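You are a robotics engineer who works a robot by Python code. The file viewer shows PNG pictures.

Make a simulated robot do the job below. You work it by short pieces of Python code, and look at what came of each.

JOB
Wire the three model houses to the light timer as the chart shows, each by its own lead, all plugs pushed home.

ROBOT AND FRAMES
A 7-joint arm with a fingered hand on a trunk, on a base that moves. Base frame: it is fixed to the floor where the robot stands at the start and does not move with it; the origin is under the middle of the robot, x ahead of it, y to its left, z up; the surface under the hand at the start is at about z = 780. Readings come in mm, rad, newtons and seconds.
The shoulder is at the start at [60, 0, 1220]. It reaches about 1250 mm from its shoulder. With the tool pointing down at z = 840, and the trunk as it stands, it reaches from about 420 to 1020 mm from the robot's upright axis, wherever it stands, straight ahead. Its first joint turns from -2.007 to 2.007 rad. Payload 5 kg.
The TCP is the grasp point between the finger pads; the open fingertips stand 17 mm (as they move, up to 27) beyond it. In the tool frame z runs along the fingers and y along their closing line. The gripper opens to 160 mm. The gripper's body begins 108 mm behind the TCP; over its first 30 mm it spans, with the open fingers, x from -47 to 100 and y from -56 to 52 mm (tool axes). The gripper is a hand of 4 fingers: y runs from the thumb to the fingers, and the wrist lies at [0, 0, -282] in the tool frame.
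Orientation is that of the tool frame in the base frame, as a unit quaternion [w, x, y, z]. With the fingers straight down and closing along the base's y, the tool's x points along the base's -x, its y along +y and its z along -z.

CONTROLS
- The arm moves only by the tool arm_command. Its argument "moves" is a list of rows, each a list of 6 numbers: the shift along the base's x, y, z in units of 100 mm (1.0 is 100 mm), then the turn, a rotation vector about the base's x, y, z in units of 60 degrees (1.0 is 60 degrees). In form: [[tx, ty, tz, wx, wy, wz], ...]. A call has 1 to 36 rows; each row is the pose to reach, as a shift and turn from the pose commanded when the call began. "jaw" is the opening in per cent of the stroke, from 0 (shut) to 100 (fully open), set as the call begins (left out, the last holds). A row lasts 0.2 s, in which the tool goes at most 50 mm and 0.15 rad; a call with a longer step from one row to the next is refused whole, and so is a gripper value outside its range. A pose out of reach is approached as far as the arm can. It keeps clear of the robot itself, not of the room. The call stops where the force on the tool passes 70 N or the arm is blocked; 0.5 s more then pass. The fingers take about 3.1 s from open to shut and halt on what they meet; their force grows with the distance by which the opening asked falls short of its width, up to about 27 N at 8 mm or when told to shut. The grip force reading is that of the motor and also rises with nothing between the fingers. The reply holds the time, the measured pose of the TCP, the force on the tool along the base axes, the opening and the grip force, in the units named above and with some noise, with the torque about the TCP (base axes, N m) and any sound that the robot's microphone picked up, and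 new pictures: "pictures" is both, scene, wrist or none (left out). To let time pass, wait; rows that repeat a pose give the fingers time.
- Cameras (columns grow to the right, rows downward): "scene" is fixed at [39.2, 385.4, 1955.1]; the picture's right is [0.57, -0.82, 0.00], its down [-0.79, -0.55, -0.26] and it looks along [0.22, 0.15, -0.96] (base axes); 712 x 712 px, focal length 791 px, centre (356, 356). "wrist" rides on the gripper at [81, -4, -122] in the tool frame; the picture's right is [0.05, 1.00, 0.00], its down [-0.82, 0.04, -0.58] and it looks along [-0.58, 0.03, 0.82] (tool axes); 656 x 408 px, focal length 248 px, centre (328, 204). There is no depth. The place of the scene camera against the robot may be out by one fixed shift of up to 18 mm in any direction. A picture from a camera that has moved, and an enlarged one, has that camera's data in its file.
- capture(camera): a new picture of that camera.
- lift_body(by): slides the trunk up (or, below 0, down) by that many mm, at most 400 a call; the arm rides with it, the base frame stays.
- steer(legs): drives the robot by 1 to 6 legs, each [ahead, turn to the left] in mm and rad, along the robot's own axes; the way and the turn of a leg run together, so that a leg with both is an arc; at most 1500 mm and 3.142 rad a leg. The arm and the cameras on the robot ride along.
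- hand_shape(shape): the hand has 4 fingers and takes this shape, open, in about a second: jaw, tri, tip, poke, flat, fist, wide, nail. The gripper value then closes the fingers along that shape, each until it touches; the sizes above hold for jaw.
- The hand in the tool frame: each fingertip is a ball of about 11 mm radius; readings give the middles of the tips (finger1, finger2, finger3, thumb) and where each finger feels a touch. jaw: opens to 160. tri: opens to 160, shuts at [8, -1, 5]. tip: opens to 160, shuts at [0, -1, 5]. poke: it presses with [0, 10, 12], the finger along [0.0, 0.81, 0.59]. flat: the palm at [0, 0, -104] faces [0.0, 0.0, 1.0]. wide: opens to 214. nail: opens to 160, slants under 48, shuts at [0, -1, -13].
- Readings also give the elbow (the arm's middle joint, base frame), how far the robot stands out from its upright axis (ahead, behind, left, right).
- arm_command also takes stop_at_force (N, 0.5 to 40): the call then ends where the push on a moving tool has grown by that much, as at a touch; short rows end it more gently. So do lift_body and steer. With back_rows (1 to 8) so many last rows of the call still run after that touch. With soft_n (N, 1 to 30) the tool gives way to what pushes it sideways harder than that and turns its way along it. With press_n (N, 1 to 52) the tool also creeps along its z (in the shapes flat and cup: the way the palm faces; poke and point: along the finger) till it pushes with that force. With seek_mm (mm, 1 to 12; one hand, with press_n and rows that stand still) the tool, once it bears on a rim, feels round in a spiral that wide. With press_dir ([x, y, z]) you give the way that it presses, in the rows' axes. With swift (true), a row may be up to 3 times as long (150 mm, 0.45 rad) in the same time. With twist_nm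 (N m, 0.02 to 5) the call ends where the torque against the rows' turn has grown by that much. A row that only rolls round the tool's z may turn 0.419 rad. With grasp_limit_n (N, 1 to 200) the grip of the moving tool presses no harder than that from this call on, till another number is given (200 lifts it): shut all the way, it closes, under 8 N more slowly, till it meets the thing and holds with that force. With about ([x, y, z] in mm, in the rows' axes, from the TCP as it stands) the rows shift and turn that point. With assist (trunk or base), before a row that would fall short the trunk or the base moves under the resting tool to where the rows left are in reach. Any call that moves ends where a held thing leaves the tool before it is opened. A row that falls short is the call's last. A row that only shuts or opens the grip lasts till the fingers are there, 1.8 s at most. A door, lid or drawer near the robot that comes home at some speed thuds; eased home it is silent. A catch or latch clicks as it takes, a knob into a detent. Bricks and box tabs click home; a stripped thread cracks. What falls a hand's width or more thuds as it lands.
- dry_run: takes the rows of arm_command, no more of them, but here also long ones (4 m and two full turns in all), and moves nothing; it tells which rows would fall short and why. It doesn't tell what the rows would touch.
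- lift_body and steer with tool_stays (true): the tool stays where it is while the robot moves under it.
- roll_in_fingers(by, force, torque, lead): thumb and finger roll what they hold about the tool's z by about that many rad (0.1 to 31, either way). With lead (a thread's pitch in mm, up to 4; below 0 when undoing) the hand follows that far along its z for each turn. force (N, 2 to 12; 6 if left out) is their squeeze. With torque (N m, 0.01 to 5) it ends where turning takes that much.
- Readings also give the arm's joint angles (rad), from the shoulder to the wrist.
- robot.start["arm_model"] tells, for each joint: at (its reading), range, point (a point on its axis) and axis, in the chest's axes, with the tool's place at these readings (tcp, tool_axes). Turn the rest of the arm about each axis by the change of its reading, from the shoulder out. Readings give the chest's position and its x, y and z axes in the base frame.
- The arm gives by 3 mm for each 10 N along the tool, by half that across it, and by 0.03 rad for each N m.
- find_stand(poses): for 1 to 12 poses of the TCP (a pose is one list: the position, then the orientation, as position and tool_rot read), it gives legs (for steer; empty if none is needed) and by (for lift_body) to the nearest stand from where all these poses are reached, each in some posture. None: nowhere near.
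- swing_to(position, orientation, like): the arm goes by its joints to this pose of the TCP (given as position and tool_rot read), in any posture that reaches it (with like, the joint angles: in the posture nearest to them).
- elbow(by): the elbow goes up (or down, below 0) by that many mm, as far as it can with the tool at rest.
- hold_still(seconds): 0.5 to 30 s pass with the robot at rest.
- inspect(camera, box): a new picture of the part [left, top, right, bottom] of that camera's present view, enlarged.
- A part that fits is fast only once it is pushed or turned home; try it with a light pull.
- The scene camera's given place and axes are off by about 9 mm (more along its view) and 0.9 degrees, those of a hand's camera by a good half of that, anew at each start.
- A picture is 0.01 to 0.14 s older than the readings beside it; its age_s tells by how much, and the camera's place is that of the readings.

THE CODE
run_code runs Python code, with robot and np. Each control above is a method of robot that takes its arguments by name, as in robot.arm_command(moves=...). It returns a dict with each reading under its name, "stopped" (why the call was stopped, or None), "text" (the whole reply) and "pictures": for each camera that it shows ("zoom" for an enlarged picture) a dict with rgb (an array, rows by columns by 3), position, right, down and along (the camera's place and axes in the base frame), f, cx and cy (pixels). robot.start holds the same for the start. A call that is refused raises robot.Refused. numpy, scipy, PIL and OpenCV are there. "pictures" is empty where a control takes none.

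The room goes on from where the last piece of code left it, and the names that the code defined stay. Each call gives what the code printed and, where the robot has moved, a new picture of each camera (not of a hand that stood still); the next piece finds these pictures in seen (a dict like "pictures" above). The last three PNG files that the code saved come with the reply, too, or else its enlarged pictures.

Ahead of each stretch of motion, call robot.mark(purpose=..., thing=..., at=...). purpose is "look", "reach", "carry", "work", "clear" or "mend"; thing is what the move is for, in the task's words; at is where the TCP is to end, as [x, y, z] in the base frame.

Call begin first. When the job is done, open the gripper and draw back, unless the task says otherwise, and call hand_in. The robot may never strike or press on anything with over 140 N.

Request:
begin()

```text
The code runs in /workdir/runs/start0.
time: 0.0
position: [637.8, 38.4, 1111.1]
tool_rot: [-0.001, 0.001, 1.0, 0.001]
wrist_force: [0.3, -0.1, 0.0]
torque: [0.02, -0.02, 0.0]
opening: 160.2
finger_force: 0.2
shape: jaw
fingertips: [[30.2, 89.8, 7.1], [0.5, 89.7, 7.5], [-30.6, 89.9, 7.5], [-0.4, -91.8, 4.4]]
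joint angles: [0.375, 0.394, 0.536, 1.97, -0.265, 0.846, -1.267]
elbow: [278.4, -61.3, 1667.4]
trunk travel left (down, up): [-575.0, 415.0]
robot x, y, heading: [-1.4, 1.1, 0.004]
stands out: [701.0, 310.0, 376.0, 350.0]
chest position: [0.1, 0.4, 1219.3]
chest axes: [[1.0, 0.0, -0.0001], [0.0, 1.0, -0.0001], [0.0001, 0.0001, 1.0]]
at 0 s; pictures: scene, wrist
```

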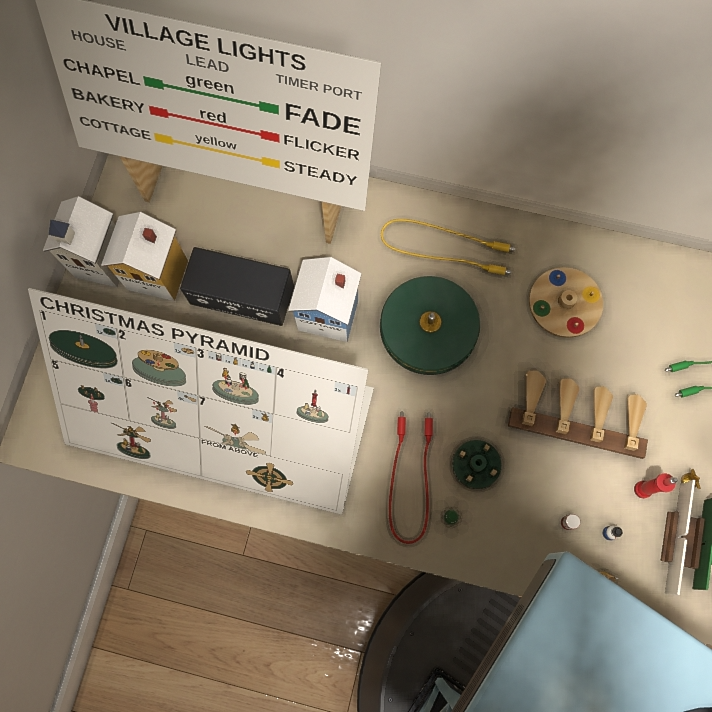

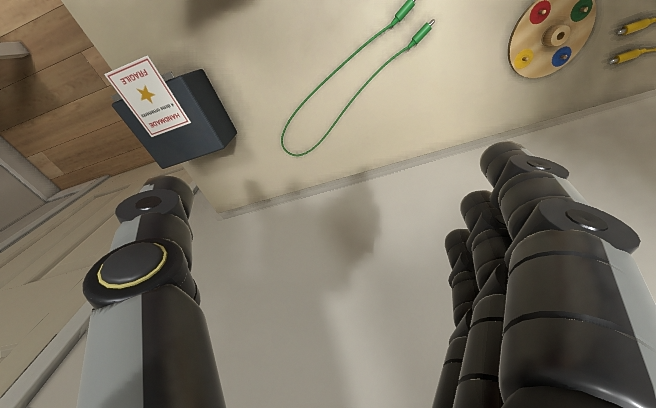

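```python
import numpy as np, cv2
from PIL import Image
print({k:v for k,v in robot.start.items() if k not in('pictures','text')})
for c,p in robot.start['pictures'].items():
    print(c,{k:v for k,v in p.items() if k!='rgb'})
a=robot.inspect(camera='scene',box=[30,170,210,350])
b=robot.inspect(camera='scene',box=[170,210,370,360])
c=robot.inspect(camera='scene',box=[360,390,480,560])
print({k:v for k,v in a['pictures']['zoom'].items() if k!='rgb'}, a['pictures']['zoom']['rgb'].shape)
```

```text
{'stopped': None, 'time': 0.0, 'position': [637.8, 38.4, 1111.1], 'tool_rot': [-0.001, 0.001, 1.0, 0.001], 'wrist_force': [0.3, -0.1, 0.0], 'torque': [0.02, -0.02, 0.0], 'opening': 160.2, 'finger_force': 0.2, 'shape': 'jaw', 'fingertips': [[30.2, 89.8, 7.1], [0.5, 89.7, 7.5], [-30.6, 89.9, 7.5], [-0.4, -91.8, 4.4]], 'joint angles': [0.375, 0.394, 0.536, 1.97, -0.265, 0.846, -1.267], 'elbow': [278.4, -61.3, 1667.4], 'trunk travel left (down, up)': [-575.0, 415.0], 'robot x, y, heading': [-1.4, 1.1, 0.004], 'stands out': [701.0, 310.0, 376.0, 350.0], 'chest position': [0.1, 0.4, 1219.3], 'chest axes': [[1.0, 0.0, -0.0001], [0.0, 1.0, -0.0001], [0.0001, 0.0001, 1.0]], 'arm_model': {'at': [0.37559, 0.3941, 0.53564, 1.96995, -0.26459, 0.84579, -1.26746], 'range': [[-1.95477, 1.95477], [-0.31416, 2.70526], [-2.56563, 2.56563], [0.03491, 2.56563], [-2.86234, 2.86234], [-2.00713, 2.00713], [-3.00197, 3.00197]], 'point': [[59.9, -0.1, -99.9], [59.9, -0.1, 0.1], [113.4, -21.2, 138.4], [278.2, -62.5, 446.8], [413.3, -32.0, 380.2], [637.1, 38.2, 172.4], [637.1, 38.2, 102.4]], 'axis': [[0.0001, 0.0001, -1.0], [0.3668, 0.9303, 0.0001], [0.3572, -0.1409, 0.9233], [-0.123, 0.9728, 0.196], [0.7143, 0.224, -0.663], [-0.2989, 0.9543, 0.0003], [0.0, 0.0003, -1.0]], 'slides': [False, False, False,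 False, False, False, False], 'tcp': [637.1, 38.3, -109.3], 'tool_axes': [[-1.0, -0.0002, 0.0], [-0.0002, 1.0, 0.0003], [0.0, 0.0003, -1.0]]}}
scene {'position': array([  39.2,  385.4, 1955.1]), 'right': array([ 0.5676, -0.8233,  0.    ]), 'down': array([-0.7943, -0.5476, -0.2632]), 'along': array([ 0.2167,  0.1494, -0.9647]), 'f': 791.0, 'cx': 356.0, 'cy': 356.0, 'age_s': 0.107}
wrist {'position': array([ 554.9,   36.5, 1233.8]), 'right': array([-5.110e-02,  9.987e-01, -4.000e-04]), 'down': array([0.8152, 0.042 , 0.5777]), 'along': array([ 0.577 ,  0.0293, -0.8162]), 'f': 248.4, 'cx': 328.0, 'cy': 204.0, 'age_s': 0.03}
{'position': array([  39.2,  385.4, 1955.1]), 'right': array([ 0.5676, -0.8233,  0.    ]), 'down': array([-0.7943, -0.5476, -0.2632]), 'along': array([ 0.2167,  0.1494, -0.9647]), 'f': 3128.8, 'cx': 1289.5, 'cy': 735.7, 'age_s': 0.107} (712, 712, 3)
at 0 s; pictures: 002_zoom.png, 003_zoom.png, 004_zoom.png
```

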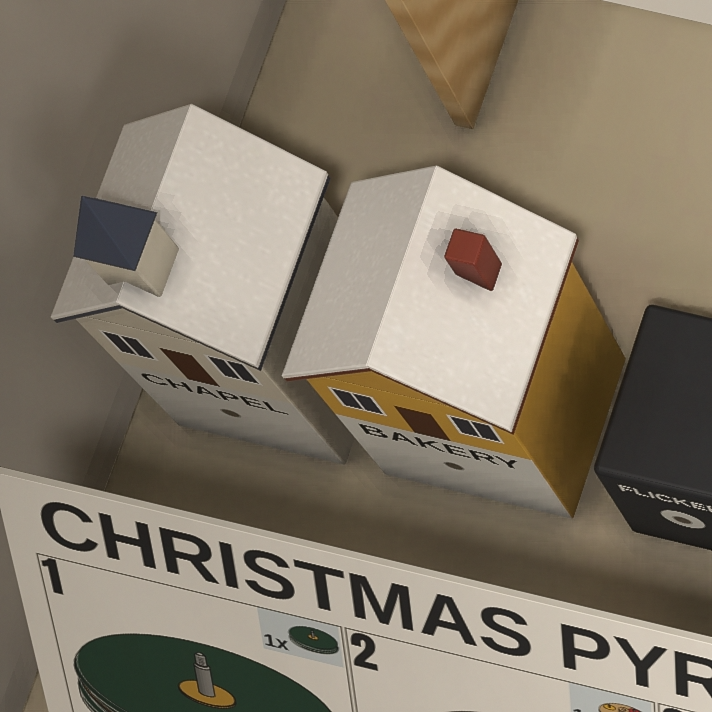

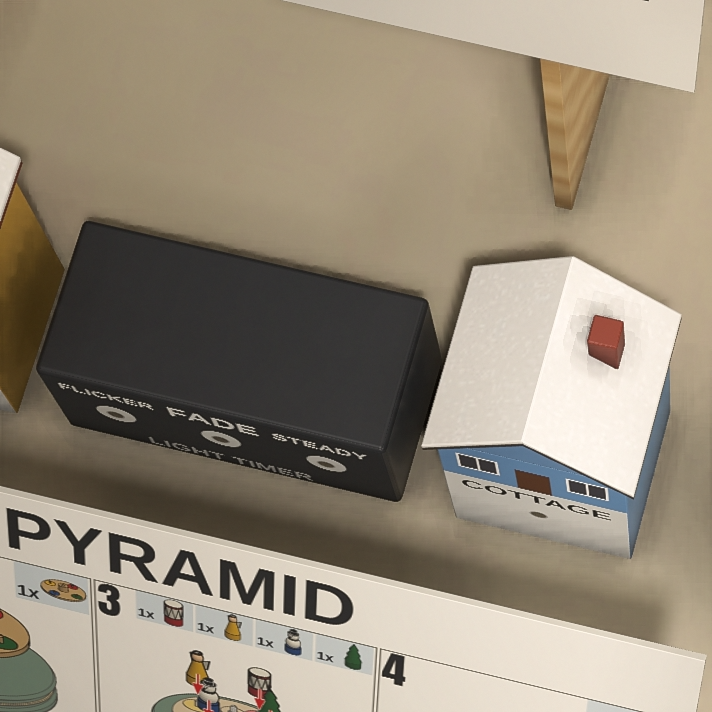

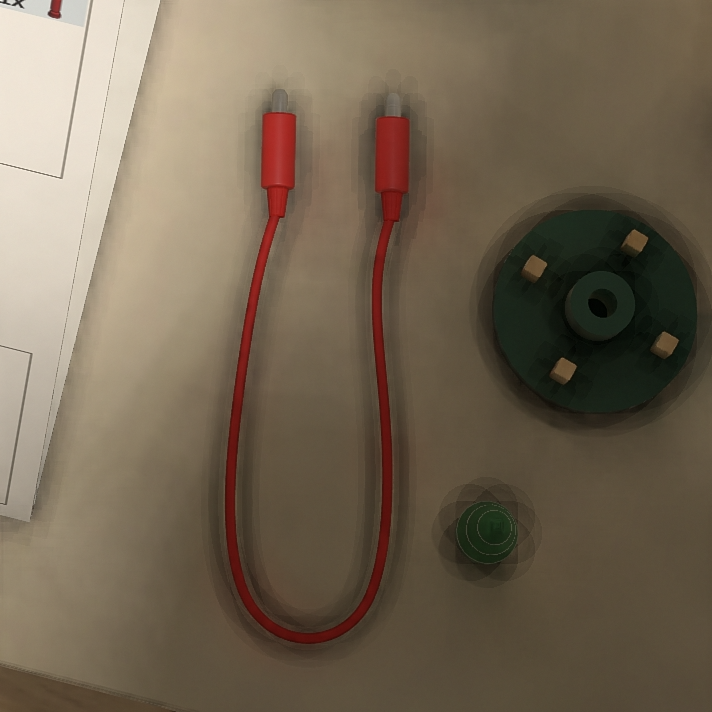

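```python
S=robot.start['pictures']['scene']; W0=robot.start['pictures']['wrist']
def ray(p,u,v):
    d=np.array(p['along'])+np.array(p['right'])*(u-p['cx'])/p['f']+np.array(p['down'])*(v-p['cy'])/p['f']
    return np.array(p['position'],float),d/np.linalg.norm(d)
def onz(p,u,v,z=780):
    o,d=ray(p,u,v); return o+d*(z-o[2])/d[2]
def proj(p,X):
    r=np.array(X,float)-np.array(p['position']); z=r@p['along']
    return np.array([p['cx']+p['f']*(r@p['right'])/z,p['cy']+p['f']*(r@p['down'])/z])
np.set_printoptions(precision=1,suppress=True)
for n,(u,v) in dict(tabFL=(0,462),tabF=(520,595),tabBL=(108,155),tabB=(712,250),
  chapL=(75,277),chapR=(117,287),bakL=(127,290),bakR=(175,301),timL=(190,304),timR=(282,325),cotL=(299,331),cotR=(347,342),
  boardFL=(65,445),boardFR=(343,513),boardBR=(374,387),
  red1=(402,425),red2=(428,427),redloop=(405,542),y1=(500,246),y2=(497,269),yloop=(382,232),g1=(680,368),g2=(688,391)).items():
    print(n,onz(S,u,v))
for n,(u,v) in dict(g1=(404,11),g2=(421,34),loop=(292,153),y1=(637,26),y2=(631,54),wall=(220,217),wall2=(650,95)).items():
    print('w',n,onz(W0,u,v))
a=robot.inspect(camera='scene',box=[0,270,400,530])
b=robot.inspect(camera='scene',box=[370,190,530,300])
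c=robot.inspect(camera='scene',box=[0,0,400,220])
```

```text
tabFL [-131.4  910.2  780. ]
tabF [145.4 175.2 780. ]
tabBL [ 354.1 1100.9  780. ]
tabB [770.7 198.6 780. ]
chapL [ 157.4 1007.2  780. ]
chapR [182.1 941.8 780. ]
bakL [187.1 925.7 780. ]
bakR [215.6 852.1 780. ]
timL [225.  829.7 780. ]
timR [279.  690.6 780. ]
cotL [286.  663.1 780. ]
cotR [313.7 591.6 780. ]
boardFL [-57.1 847.1 780. ]
boardFR [ 96.6 448.1 780. ]
boardBR [278.4 517.  780. ]
red1 [253.9 449.4 780. ]
red2 [273.5 415.5 780. ]
redloop [113.7 350.6 780. ]
y1 [584.3 481.2 780. ]
y2 [548.1 464.4 780. ]
yloop [497.1 650.3 780. ]
g1 [569.5 147.5 780. ]
g2 [544.4 120.1 780. ]
w g1 [529.1 144.9 780. ]
w g2 [554.9 176.7 780. ]
w loop [757.4 -23.7 780. ]
w y1 [528.8 494.3 780. ]
w y2 [563.6 512.3 780. ]
w wall [ 925.6 -196.1  780. ]
w wall2 [619.8 590.1 780. ]
at 0 s; pictures: 005_zoom.png, 006_zoom.png, 007_zoom.png
```

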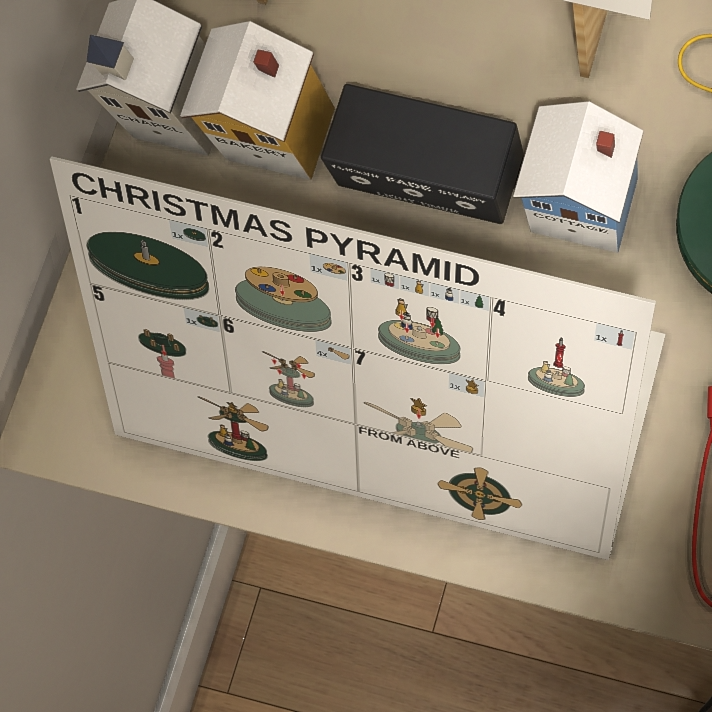

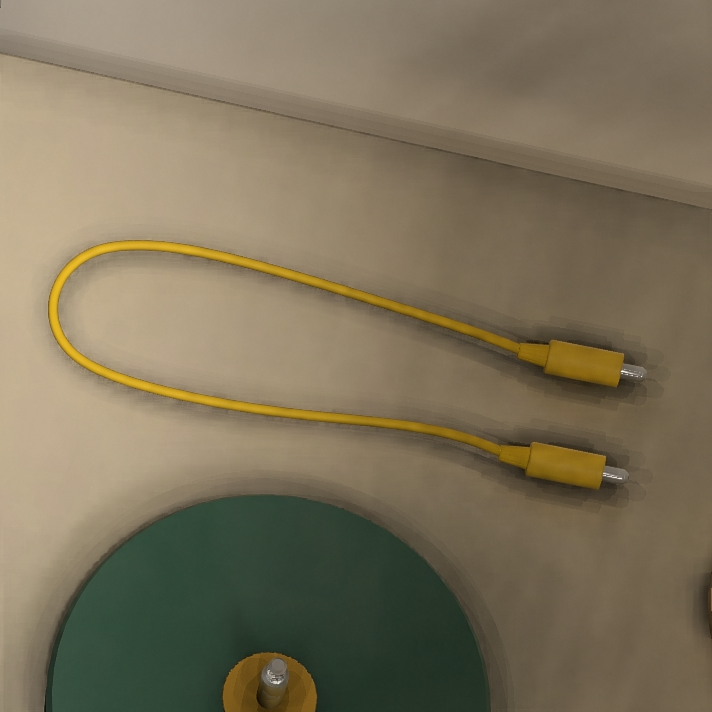

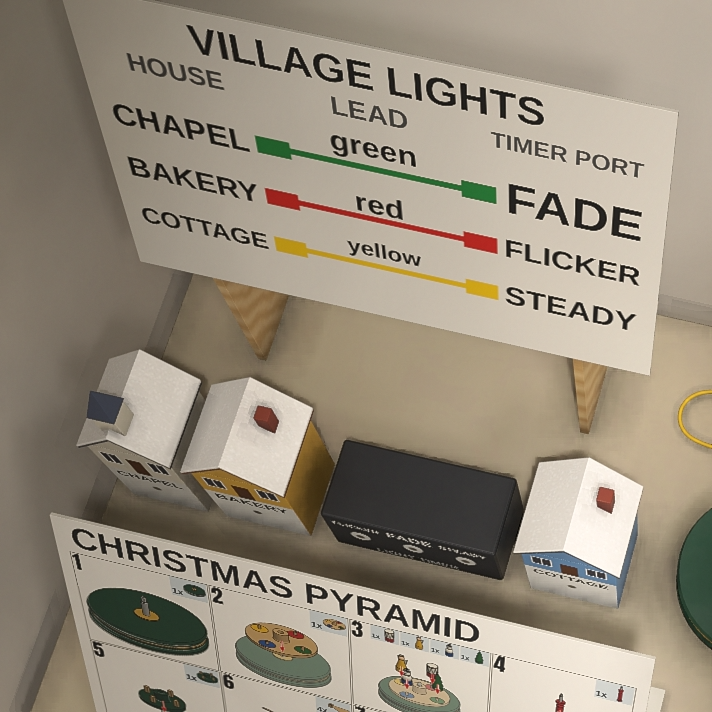

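```python
th=np.radians(20.8); eT=np.array([np.cos(th),np.sin(th),0]); eS=np.array([-np.sin(th),np.cos(th),0])
def TS(X): X=np.array(X); return np.array([X@eT,X@eS,X[2]])
Z=a['pictures']['zoom']
BL=onz(Z,115,435);BR=onz(Z,611,557);print(TS(BL),TS(BR),np.linalg.norm(BL-BR), TS(onz(Z,664,334)))
for z in range(800,1060,20):
    l=onz(Z,51,157,z);r=onz(Z,655,301,z);print(z,TS(l),TS(r),np.linalg.norm(l-r))
Z=c['pictures']['zoom']
print('chart')
for z in range(800,1260,40):
    print(z,TS(onz(Z,141,261,z)),TS(onz(Z,650,375,z)),TS(onz(Z,678,112,z)))
print(TS(onz(Z,263,360)),TS(onz(Z,585,433)))
a2=robot.inspect(camera='scene',box=[290,330,410,530])
a3=robot.inspect(camera='scene',box=[0,230,160,480])
a4=robot.inspect(camera='scene',box=[480,330,712,620])
```

```text
[248.2 813.1 780. ] [249.7 384.2 780. ] 428.83175279738117 [442.6 385.7 780. ]
800 [464.5 940.2 800. ] [464.  399.1 800. ] 541.1243341212843
820 [459.5 929.9 820. ] [459.  398.2 820. ] 531.7550269769456
840 [454.4 919.6 840. ] [454.  397.2 840. ] 522.385719832607
860 [449.4 909.3 860. ] [448.9 396.3 860. ] 513.0164126882681
880 [444.4 899.1 880. ] [443.9 395.4 880. ] 503.64710554392946
900 [439.3 888.8 900. ] [438.9 394.5 900. ] 494.27779839959055
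920 [434.3 878.5 920. ] [433.8 393.6 920. ] 484.9084912552519
940 [429.2 868.2 940. ] [428.8 392.7 940. ] 475.53918411091314
960 [424.2 857.9 960. ] [423.8 391.8 960. ] 466.1698769665744
980 [419.2 847.7 980. ] [418.8 390.9 980. ] 456.8005698222356
1000 [ 414.1  837.4 1000. ] [ 413.7  389.9 1000. ] 447.4312626778968
1020 [ 409.1  827.1 1020. ] [ 408.7  389.  1020. ] 438.06195553355815
1040 [ 404.   816.8 1040. ] [ 403.7  388.1 1040. ] 428.6926483892194
chart
800 [715.9 944.4 800. ] [716.2 464.5 800. ] [986.4 502.6 800. ]
840 [697.1 923.7 840. ] [697.4 460.4 840. ] [958.3 497.2 840. ]
880 [678.3 903.  880. ] [678.6 456.3 880. ] [930.1 491.8 880. ]
920 [659.6 882.3 920. ] [659.8 452.2 920. ] [902.  486.4 920. ]
960 [640.8 861.6 960. ] [641.1 448.1 960. ] [873.8 481.  960. ]
1000 [ 622.   840.9 1000. ] [ 622.3  444.  1000. ] [ 845.7  475.6 1000. ]
1040 [ 603.2  820.2 1040. ] [ 603.5  439.9 1040. ] [ 817.5  470.2 1040. ]
1080 [ 584.4  799.4 1080. ] [ 584.7  435.8 1080. ] [ 789.4  464.8 1080. ]
1120 [ 565.6  778.7 1120. ] [ 565.9  431.8 1120. ] [ 761.2  459.3 1120. ]
1160 [ 546.9  758.  1160. ] [ 547.1  427.7 1160. ] [ 733.1  453.9 1160. ]
1200 [ 528.1  737.3 1200. ] [ 528.3  423.6 1200. ] [ 704.9  448.5 1200. ]
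1240 [ 509.3  716.6 1240. ] [ 509.5  419.5 1240. ] [ 676.8  443.1 1240. ]
[655.9 813.4 780. ] [656.3 509.9 780. ]
at 0 s; pictures: 008_zoom.png, 009_zoom.png, 010_zoom.png
```

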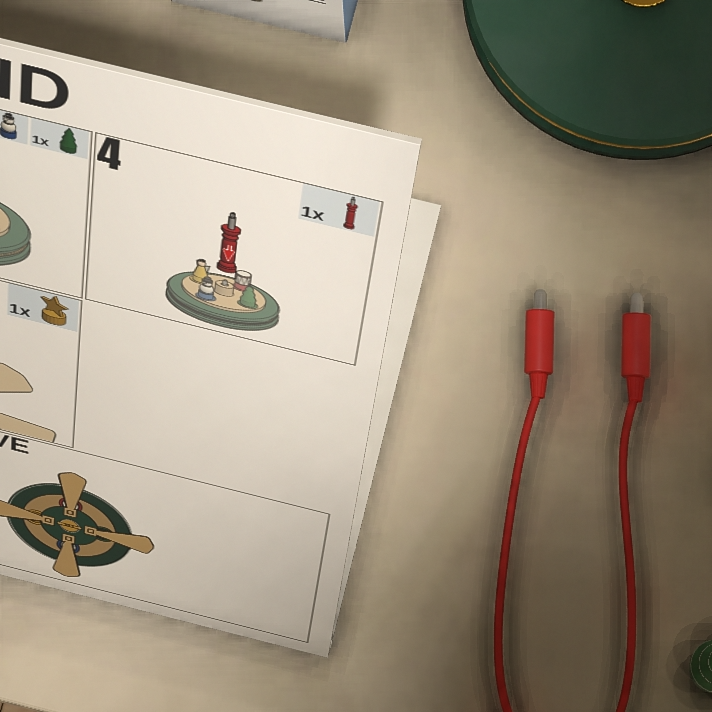

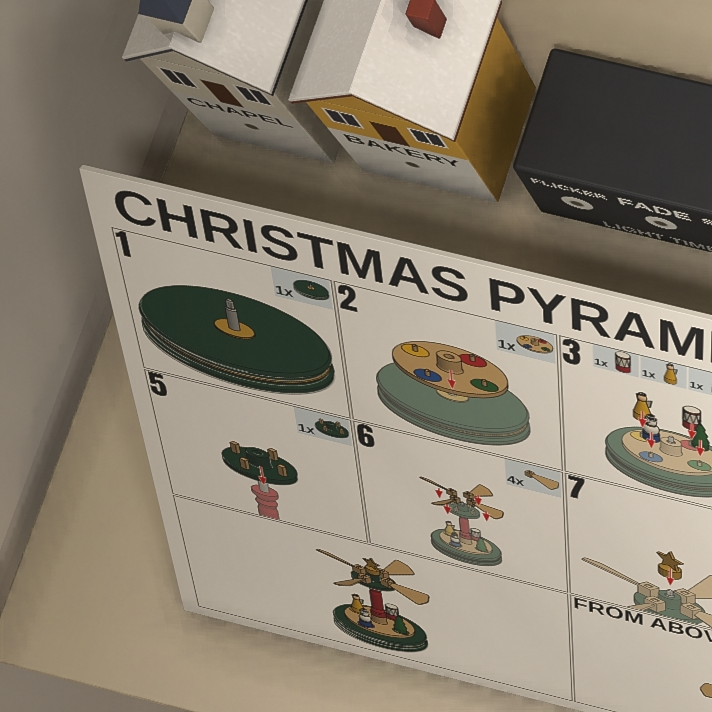

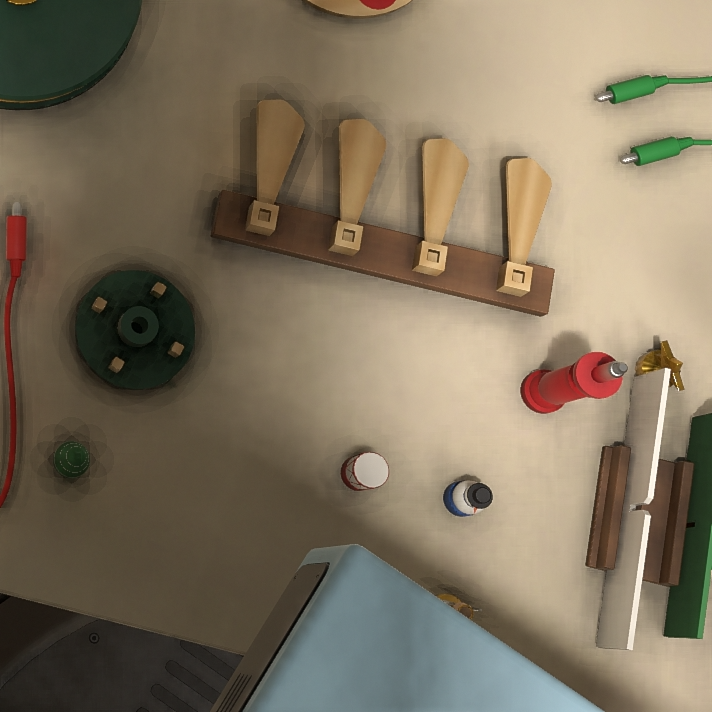

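```python
z1=robot.inspect(camera='scene',box=[35,185,155,305])['pictures']['zoom']
z2=robot.inspect(camera='scene',box=[175,230,295,350])['pictures']['zoom']
z3=robot.inspect(camera='scene',box=[265,240,385,360])['pictures']['zoom']
```

```text
at 0 s; pictures: 011_zoom.png, 012_zoom.png, 013_zoom.png
```

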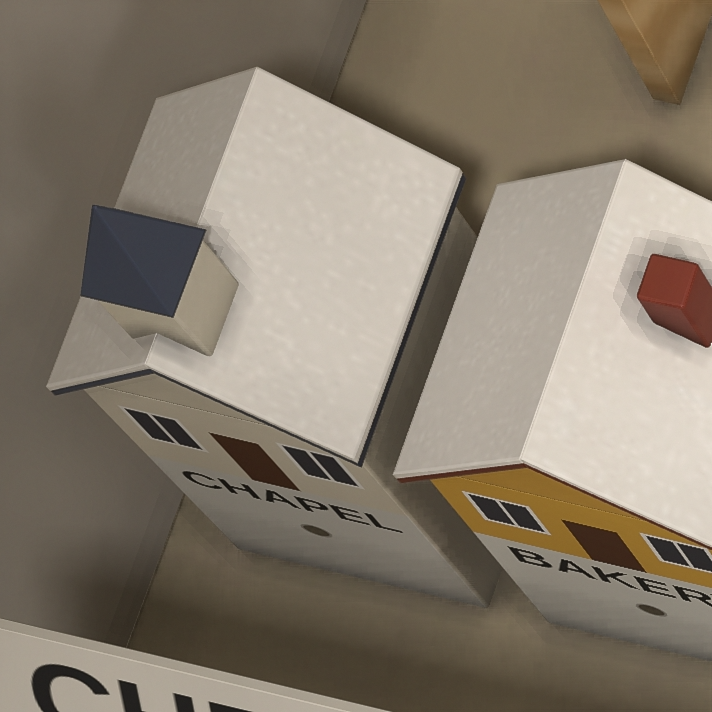

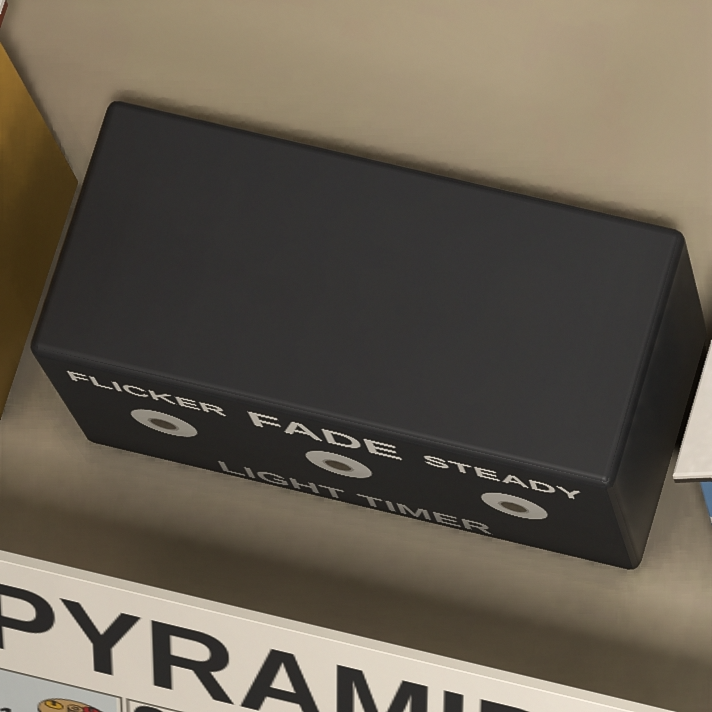

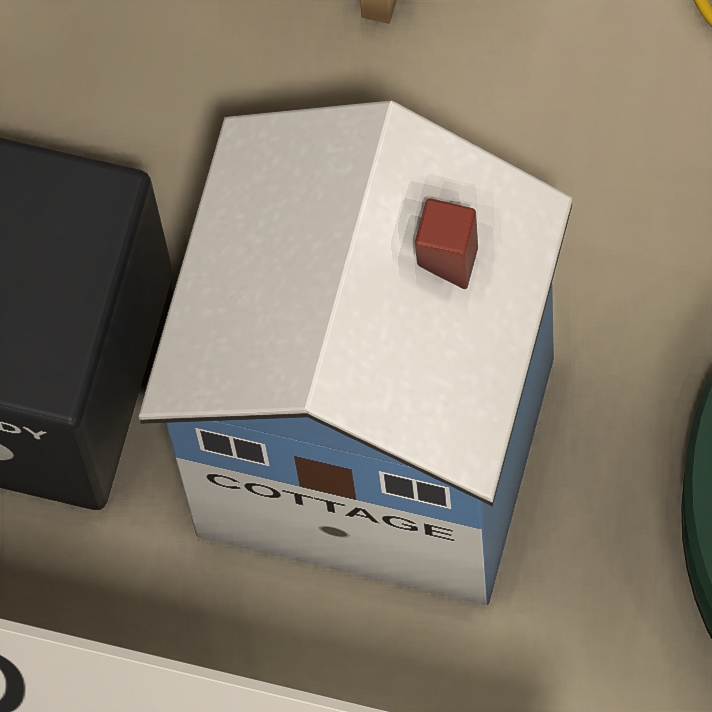

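```python
def onT(p,u,v,T):
    o,d=ray(p,u,v); return o+d*(T-o@eT)/(d@eT)
pts={'chapBL':(z1,243,549),'chapBR':(z1,488,607),'bakBL':(z1,548,622),'timBL':(z2,90,441),'timBR':(z2,637,570),'cotBL':(z3,197,536),'cotBR':(z3,488,604),'cotback':(z3,554,357)}
P=[]
for n,(p,u,v) in pts.items(): X=onz(p,u,v);P.append(X);print(n,TS(X))
P=np.array(P[:7]); k=np.polyfit(P[:,1],P[:,0],1); print(np.degrees(np.arctan(-k[0])))
Tf=502.5
for n,(p,u,v,T) in {'chapel':(z1,316,531,Tf),'bakery':(z1,651,610,Tf),'flicker':(z2,164,423,Tf),'fade':(z2,338,464,Tf),'steady':(z2,514,506,Tf),'cottage':(z3,334,532,Tf),
 'timTL':(z2,32,347,Tf),'timTR':(z2,607,483,Tf),'cotridge':(z3,307,411,Tf-4),'coteaveL':(z3,140,416,Tf-4),'coteaveR':(z3,492,500,Tf-4),'cotwalltop':(z3,482,500,Tf),
 'chapridge':(z1,147,365,Tf-4),'chapeaveL':(z1,47,386,Tf-4),'chapeaveR':(z1,358,462,Tf-4),'towerL':(z1,81,296,Tf+4),'towerR':(z1,173,316,Tf+4),'towerapex':(z1,96,208,Tf+16),'towerbase':(z1,156,335,Tf+4),'bakridge':(z1,522,459,Tf-4),'bakeaveL':(z1,394,474,Tf-4)}.items():
    print(n,TS(onT(p,u,v,T)))
for n,(u,v) in dict(red1=(402,425),red2=(428,427),redloop=(405,542),y1=(500,246),y2=(497,269),yloop=(382,232),g1=(680,368),g2=(688,391),disc=(430,328),discL=(380,325),hub=(477,464),tree=(451,517),plat=(567,301),rackL=(510,418),rackR=(646,448),blade=(536,372),shaft=(644,489),tab=(520,595),wall=(540,217),lw=(0,462),lw2=(100,160)).items():
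    print(n,TS(onz(S,u,v,786)))
```

```text
chapBL [504.3 883.9 780. ]
chapBR [504.3 815.3 780. ]
bakBL [504.  798.4 780. ]
timBL [504.5 695.3 780. ]
timBR [504.5 545.5 780. ]
cotBL [503.6 519.8 780. ]
cotBR [503.8 441.3 780. ]
cotback [574.  440.8 780. ]
20.747285864169335
chapel [502.5 849.3 819.1]
bakery [502.5 758.8 818.9]
flicker [502.5 666.5 819.6]
fade [502.5 620.3 819.6]
steady [502.5 573.8 819. ]
cottage [502.5 480.8 817.2]
timTL [502.5 693.1 858.6]
timTR [502.5 545.4 857.7]
cotridge [498.5 481.6 924. ]
coteaveL [498.5 524.5 890. ]
coteaveR [498.5 437.8 888.7]
cotwalltop [502.5 441.5 873.7]
chapridge [498.5 849.3 936.2]
chapeaveL [498.5 887.9 902. ]
chapeaveR [498.5 809.7 899.4]
towerL [506.5 862.7 950.9]
towerR [506.5 839.8 951.9]
towerapex [518.5 852.4 978.6]
towerbase [506.5 850.3 935.2]
bakridge [498.5 758.7 931.4]
bakeaveL [498.5 801.5 896.6]
red1 [395.7 330.  786. ]
red2 [402.1 291.6 786. ]
redloop [230.5 287.7 786. ]
y1 [714.3 242.9 786. ]
y2 [674.7 240.  786. ]
yloop [693. 431. 786.]
g1 [582.6 -62.3 786. ]
g2 [549.7 -78.8 786. ]
disc [554.2 321.9 786. ]
discL [540.5 398.1 786. ]
hub [365.3 209.4 786. ]
tree [280.9 230.7 786. ]
plat [648.3 123.5 786. ]
rackL [444.7 175.  786. ]
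rackR [448.4 -29.6 786. ]
blade [524.1 150.  786. ]
shaft [387.7 -35.5 786. ]
tab [198.  113.4 786. ]
wall [779. 190. 786.]
lw [200.2 894.7 786. ]
lw2 [707.3 910.4 786. ]
at 0 s; pictures: none, as the robot has not moved
```

```python
robot.mark(purpose='reach',thing='plug of the red lead',at=[260,440,800])
r=robot.hand_shape(shape='tip')
print(r['text'])
```

```text
time: 0.9
position: [637.8, 38.5, 1111.1]
tool_rot: [-0.001, 0.001, 1.0, 0.001]
wrist_force: [0.5, -0.2, 0.3]
torque: [-0.01, 0.04, 0.0]
opening: 160.2
finger_force: 0.0
shape: tip
fingertips: [[29.6, 123.9, -14.1], [0.5, 89.7, 7.5], [-30.7, 123.7, -14.1], [0.1, -93.1, 4.1]]
joint angles: [0.375, 0.394, 0.536, 1.97, -0.264, 0.846, -1.267]
elbow: [278.4, -61.3, 1667.4]
trunk travel left (down, up): [-575.0, 415.0]
robot x, y, heading: [-1.4, 1.1, 0.004]
stands out: [701.0, 310.0, 376.0, 350.0]
chest position: [0.1, 0.4, 1219.3]
chest axes: [[1.0, 0.0, -0.0001], [0.0, 1.0, -0.0001], [0.0001, 0.0001, 1.0]]
at 1 s; pictures: scene, wrist
```

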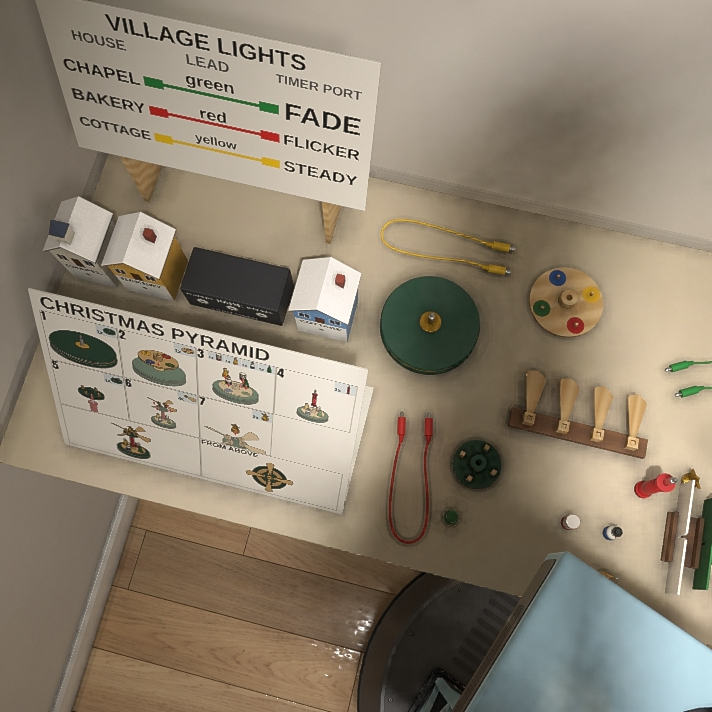

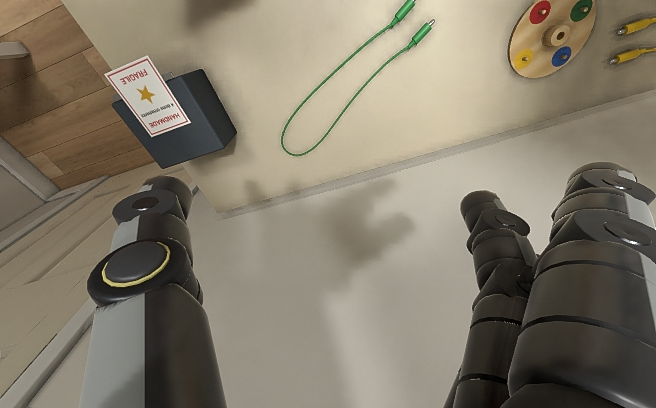

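```python
for n,(u,v,z) in dict(sk1=(135,500,0),sk2=(77,712,0),sk1t=(122,497,80),sk2t=(52,712,80),sk3=(107,157,0),sk3t=(97,155,80),baseL=(358,680,200),baseT=(430,573,200),tabL1=(0,458,780),tabL2=(38,352,780),tabL3=(90,205,780)).items():
    print(n,TS(onz(S,u,v,z)),onz(S,u,v,z))
z4=robot.inspect(camera='scene',box=[0,90,150,240])['pictures']['zoom']
z5=robot.inspect(camera='scene',box=[380,395,450,465])['pictures']['zoom']
z6=robot.inspect(camera='scene',box=[330,500,712,712])['pictures']['zoom']
```

```text
sk1 [209.2 910.6   0. ] [-127.8  925.5    0. ]
sk2 [-277.9  891.2    0. ] [-576.3  734.4    0. ]
sk1t [207.1 919.2  80. ] [-132.8  932.8   80. ]
sk2t [-272.5  922.    80. ] [-582.2  765.1   80. ]
sk3 [1079.5 1273.9    0. ] [ 556.8 1574.2    0. ]
sk3t [1041.7 1263.5   80. ] [ 525.2 1551.    80. ]
baseL [-35.3 290.9 200. ] [-136.3  259.4  200. ]
baseT [208.8 192.  200. ] [127.  253.6 200. ]
tabL1 [206.  899.6 780. ] [-126.9  914.1  780. ]
tabL2 [374.3 900.5 780. ] [ 30.1 974.7 780. ]
tabL3 [628.9 903.  780. ] [ 267.2 1067.5  780. ]
at 1 s; pictures: 016_zoom.png, 017_zoom.png, 018_zoom.png
```

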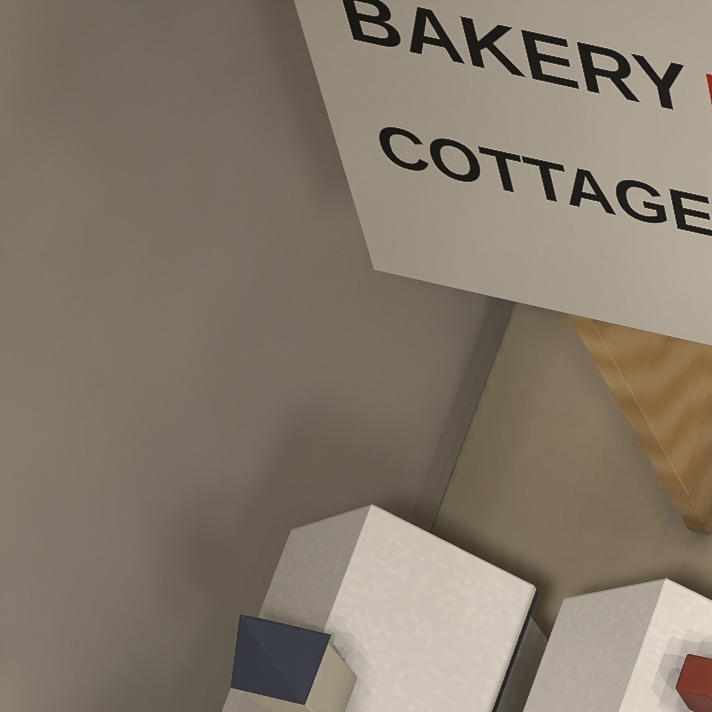

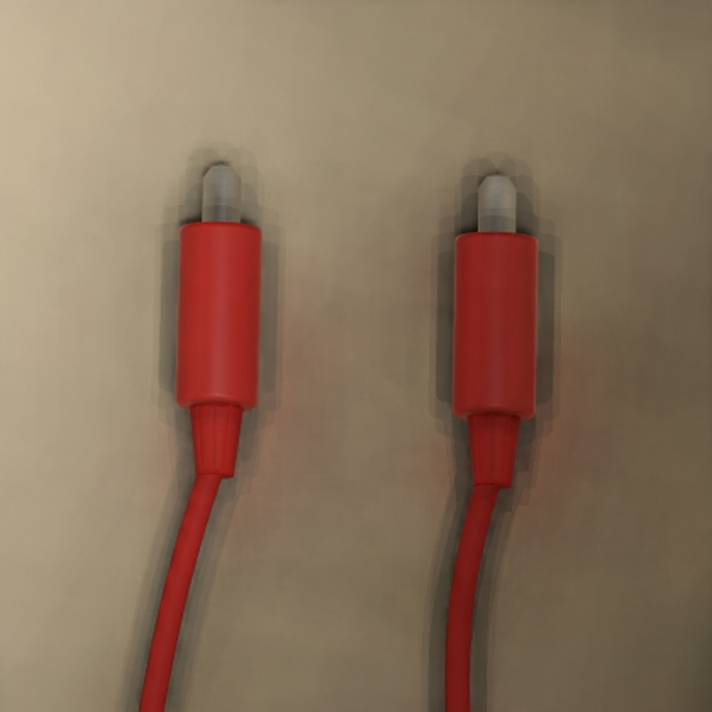

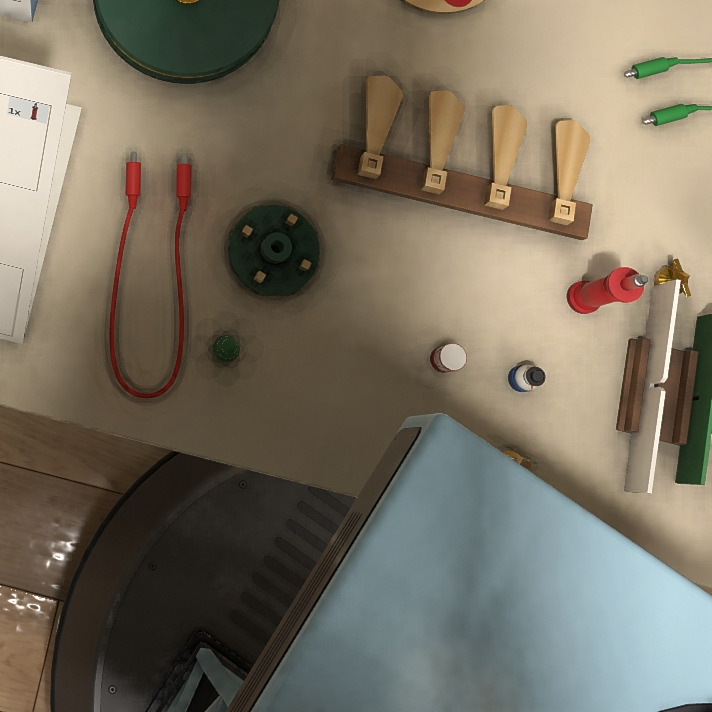

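```python
from scipy.spatial.transform import Rotation as Rot, Slerp
th=np.radians(20.75); eT=np.array([np.cos(th),np.sin(th),0]); eS=np.array([-np.sin(th),np.cos(th),0]); eZ=np.array([0,0,1.])
M=np.c_[eT,eS,eZ]   # table->base
def B(v): return M@np.array(v,float)
def TS(X): return M.T@np.array(X,float)
def q2R(q): return Rot.from_quat([q[1],q[2],q[3],q[0]]).as_matrix()
def R2q(R): q=Rot.from_matrix(R).as_quat(); return [q[3],q[0],q[1],q[2]]
def rx(a): return Rot.from_euler('x',a,degrees=True).as_matrix()
def ry(a): return Rot.from_euler('y',a,degrees=True).as_matrix()
def rz(a): return Rot.from_euler('z',a,degrees=True).as_matrix()
R0=np.diag([-1.,1,-1])
def ori(pitch=0,roll=0,skew=0,flip=False,yaw=0):
    # table frame; pitch>0: wrist leans to -T ; roll>0: wrist leans to -S
    R=R0@(rz(180) if flip else np.eye(3))
    return rz(yaw)@rx(roll)@ry(-pitch)@rz(skew)@R
last=r; LOG=[]
CMD=[np.array(r['position'],float),q2R(r['tool_rot'])]
def pose(r=None):
    r=r or last
    return TS(r['position']), M.T@q2R(r['tool_rot'])
def rows_to(wps,step=45,rstep=0.13,ease=True):
    p0,Rr=CMD; pts=[(p0,Rr)]+[(B(p),M@R) for p,R in wps]
    L=[max(np.linalg.norm(b[0]-a[0])/step,Rot.from_matrix(b[1]@a[1].T).magnitude()/rstep,1e-6) for a,b in zip(pts,pts[1:])]
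    c=np.r_[0,np.cumsum(L)]; tot=c[-1]
    if ease and tot>2:
        n=int(np.ceil(tot-1.5)); inc=np.r_[0.5,np.ones(n),0.6,0.4]
    else: inc=np.ones(max(1,int(np.ceil(tot))))
    s=np.cumsum(inc)/inc.sum()*tot; rows=[]; ps=[]
    for x in s:
        i=min(np.searchsorted(c,x-1e-9)-1,len(L)-1); i=max(i,0); f=(x-c[i])/L[i]
        p=pts[i][0]*(1-f)+pts[i+1][0]*f
        R=Rot.from_rotvec(Rot.from_matrix(pts[i+1][1]@pts[i][1].T).as_rotvec()*f).as_matrix()@pts[i][1]
        rows.append([float(v) for v in np.r_[(p-p0)/100,Rot.from_matrix(R@Rr.T).as_rotvec()/np.radians(60)]]); ps.append((p,R))
    return rows,ps
def show(r):
    p,R=pose(r)
    print('t',r['time'],'TS',p,'F',TS(r['wrist_force']),'tq',np.round(TS(r['torque']),2).tolist(),'open',r['opening'],'ff',r['finger_force'],'stop',r['stopped'])
    extra={k:v for k,v in r.items() if k not in('pictures','text','time','position','tool_rot','wrist_force','torque','opening','finger_force','stopped','shape','chest axes','chest position','stands out','robot x, y, heading','trunk travel left (down, up)')}
    print('   ',extra)
def go(wps,step=45,rstep=0.13,ease=True,hold=0,**kw):
    global last
    rows,ps=rows_to(wps,step,rstep,ease); rows+= [rows[-1]]*hold
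    r=robot.arm_command(moves=rows,**kw); last=r; LOG.append(r)
    if r['stopped'] or 'press_n' in kw or 'soft_n' in kw: CMD[:]=[np.array(r['position'],float),q2R(r['tool_rot'])]
    else: CMD[:]=list(ps[-1])
    show(r); return r
def dry(wps,**kw):
    rows,ps=rows_to(wps,**kw); return robot.dry_run(moves=rows)['text']
Rl=ori(pitch=-25,roll=55); print(Rl.round(2).tolist(), pose()[0])
wl=[([455,240,930],Rl)]
print(dry(wl))
```

```text
[[-0.91, 0.0, -0.42], [-0.35, 0.57, 0.74], [0.24, 0.82, -0.52]] [ 610.1 -190.  1111.1]
every row is in reach
fingertips at the last pose, as now bent (base frame): [[302.0, 425.0, 1046.0], [317.0, 438.0, 1000.0], [345.0, 464.0, 1031.0], [356.0, 338.0, 851.0]]
at 1 s; pictures: scene, wrist
```

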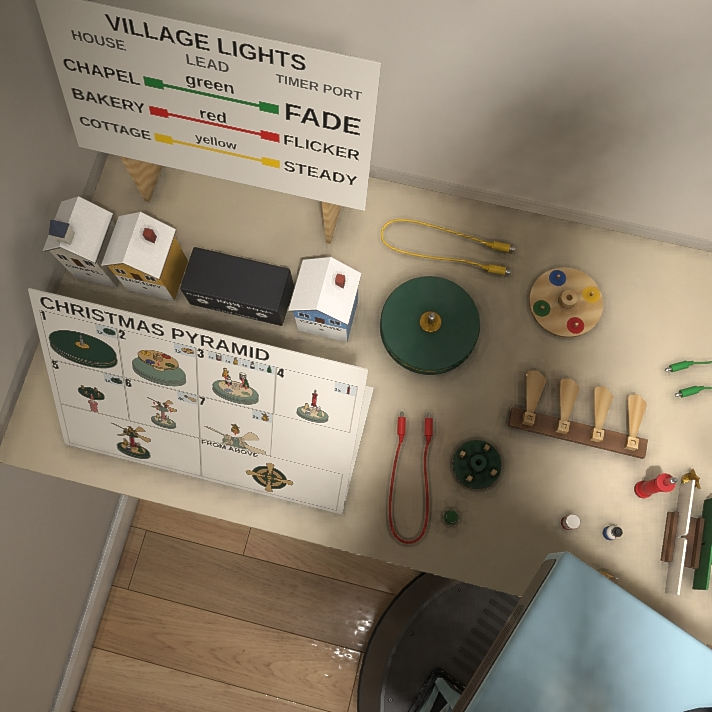

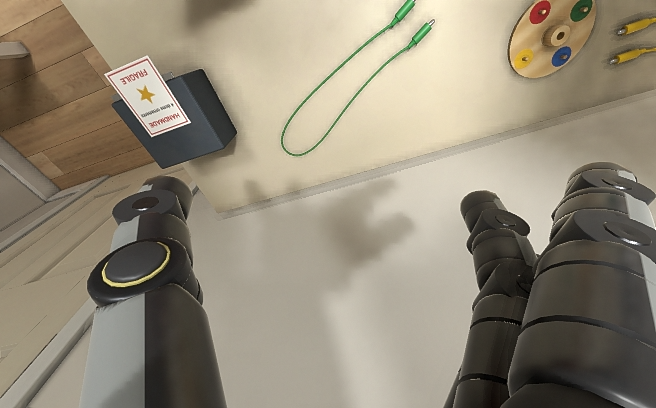

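```python
robot.mark(purpose='look',thing='sockets behind the placard',at=B([455,240,930]).round().tolist())
r=go(wl,jaw=20,pictures='both')
L1=r
```

```text
t 4.0 TS [455.2 241.6 931.9] F [ 0.1  1.7 -1. ] tq [0.01, 0.03, 0.02] open 33.0 ff 0.1 stop None
    {'fingertips': [[29.6, 123.9, -14.1], [-0.4, 25.0, 6.1], [-30.7, 123.7, -14.1], [-0.4, -29.8, 4.3]], 'joint angles': [0.311, 1.183, 0.932, 2.133, 0.066, 0.642, -1.796], 'elbow': [517.8, -111.3, 1385.4], "joints allow a turn about the tool's z of": [5.76, -2.094]}
at 4 s; pictures: scene, wrist
```

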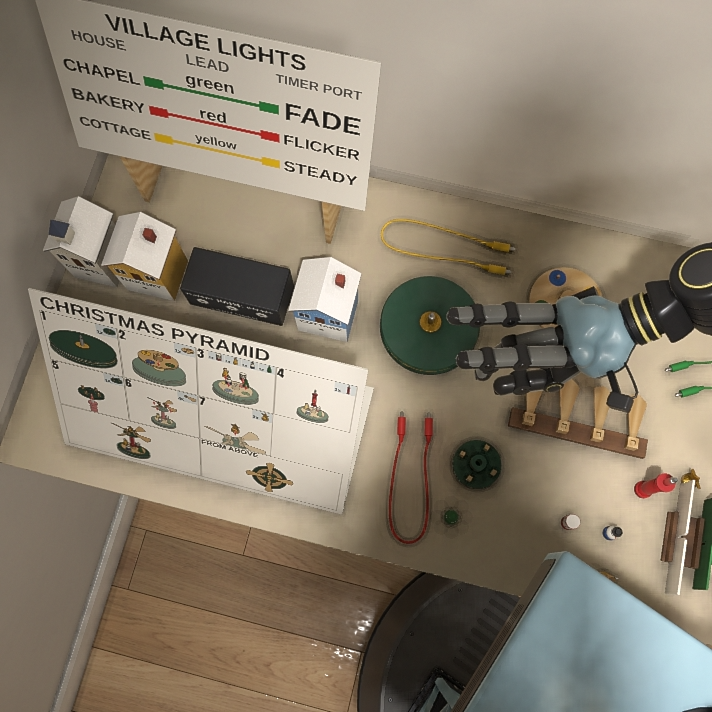

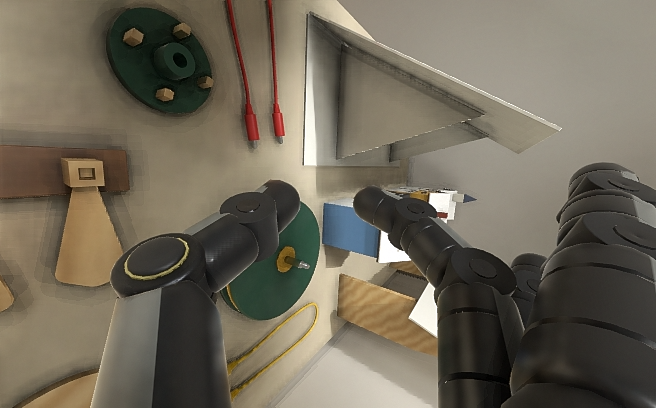

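```python
W1=seen['wrist']; S1=seen['scene']
w1a=robot.inspect(camera='wrist',box=[290,0,580,200])['pictures']['zoom']
w1b=robot.inspect(camera='wrist',box=[300,150,490,290])['pictures']['zoom']
s1a=robot.inspect(camera='scene',box=[440,190,712,462])['pictures']['zoom']
print(w1a['rgb'].shape,w1b['rgb'].shape)
```

```text
(408, 656, 3) (408, 656, 3)
at 4 s; pictures: 023_zoom.png, 024_zoom.png, 025_zoom.png
```

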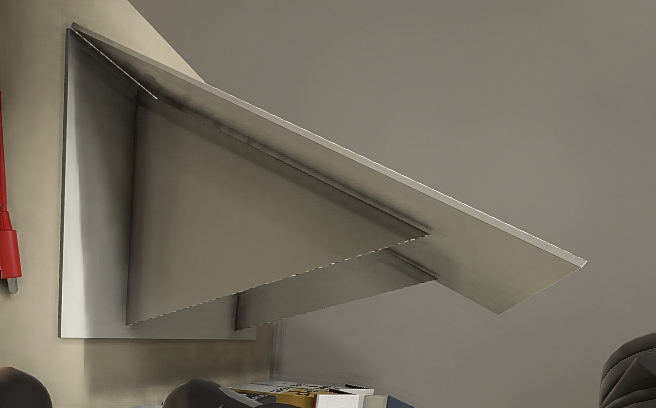

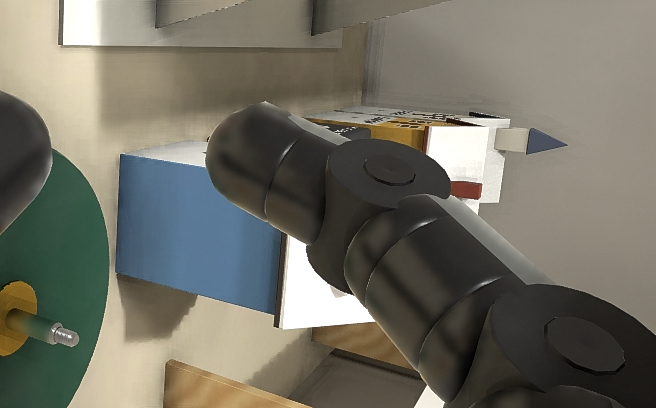

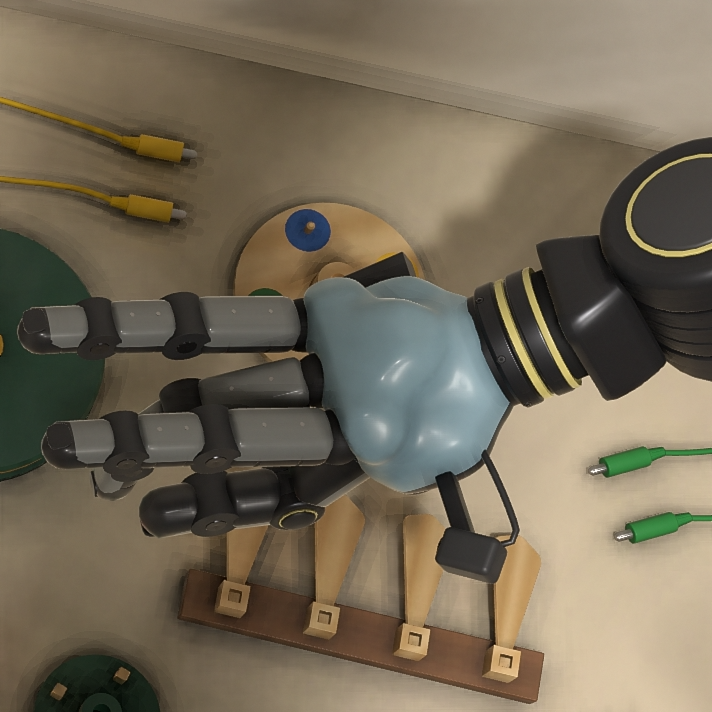

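```python
def tri(obs):
    A=np.zeros((3,3));b=np.zeros(3)
    for p,u,v in obs:
        o,d=ray(p,u,v);P=np.eye(3)-np.outer(d,d);A+=P;b+=P@o
    X=np.linalg.solve(A,b)
    return X,[np.round(proj(p,X)-[u,v],1).tolist() for p,u,v in obs]
def onS(p,u,v,Sv):
    o,d=ray(p,u,v); return o+d*(Sv-o@eS)/(d@eS)
print('cam',TS(W1['position']))
for n,(u,v,z) in dict(plateBR=(58,337,780),plateFR=(66,28,780),plateBL=(252,340,780),rib1=(127,325,784),rib1f=(137,92,784),rib2=(235,330,784)).items(): print(n,TS(onz(w1a,u,v,z)))
for n,(u,v,z) in dict(cotBR=(121,154,780),cotBack=(116,273,780),leg=(167,360,780)).items(): print(n,TS(onz(w1b,u,v,z)))
for n,(u,v) in dict(red1=(279,124),red2=(252,127)).items(): print(n,TS(onz(W1,u,v,786)))
p,R=pose(L1)
for t in L1['fingertips']:
    X=B(p+R@np.array(t)); print(t,proj(s1a,X),proj(W1,X))
for t in [[0,0,-282],[81,-4,-122],[0,0,-212]]:
    X=B(p+R@np.array(t)); print(t,proj(s1a,X))
s1b=robot.inspect(camera='scene',box=[540,270,660,420])['pictures']['zoom']
s1c=robot.inspect(camera='scene',box=[440,290,570,410])['pictures']['zoom']
s1d=robot.inspect(camera='scene',box=[600,235,712,360])['pictures']['zoom']
```

```text
cam [ 433.1  122.  1011.5]
plateBR [441.8 403.2 780. ]
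plateFR [246.9 401.6 780. ]
plateBL [441.  826.4 780. ]
rib1 [430.7 488.2 784. ]
rib1f [253.9 484.3 784. ]
rib2 [428.9 744.9 784. ]
cotBR [503.7 462.4 780. ]
cotBack [575.7 463.  780. ]
leg [656.1 530.7 780. ]
red1 [392.6 348.6 786. ]
red2 [401.6 307.9 786. ]
[29.6, 123.9, -14.1] [ 34.9 450.2] [584.8 174.9]
[-0.4, 25.0, 6.1] [ 80.3 479.6] [367.7 195.3]
[-30.7, 123.7, -14.1] [ 11.2 338.3] [522.1 260.2]
[-0.4, -29.8, 4.3] [130.6 512.9] [276.8 193.2]
[0, 0, -282] [673.3 269.6]
[81, -4, -122] [386.2 555.1]
[0, 0, -212] [520.8 330.2]
at 4 s; pictures: 026_zoom.png, 027_zoom.png, 028_zoom.png
```

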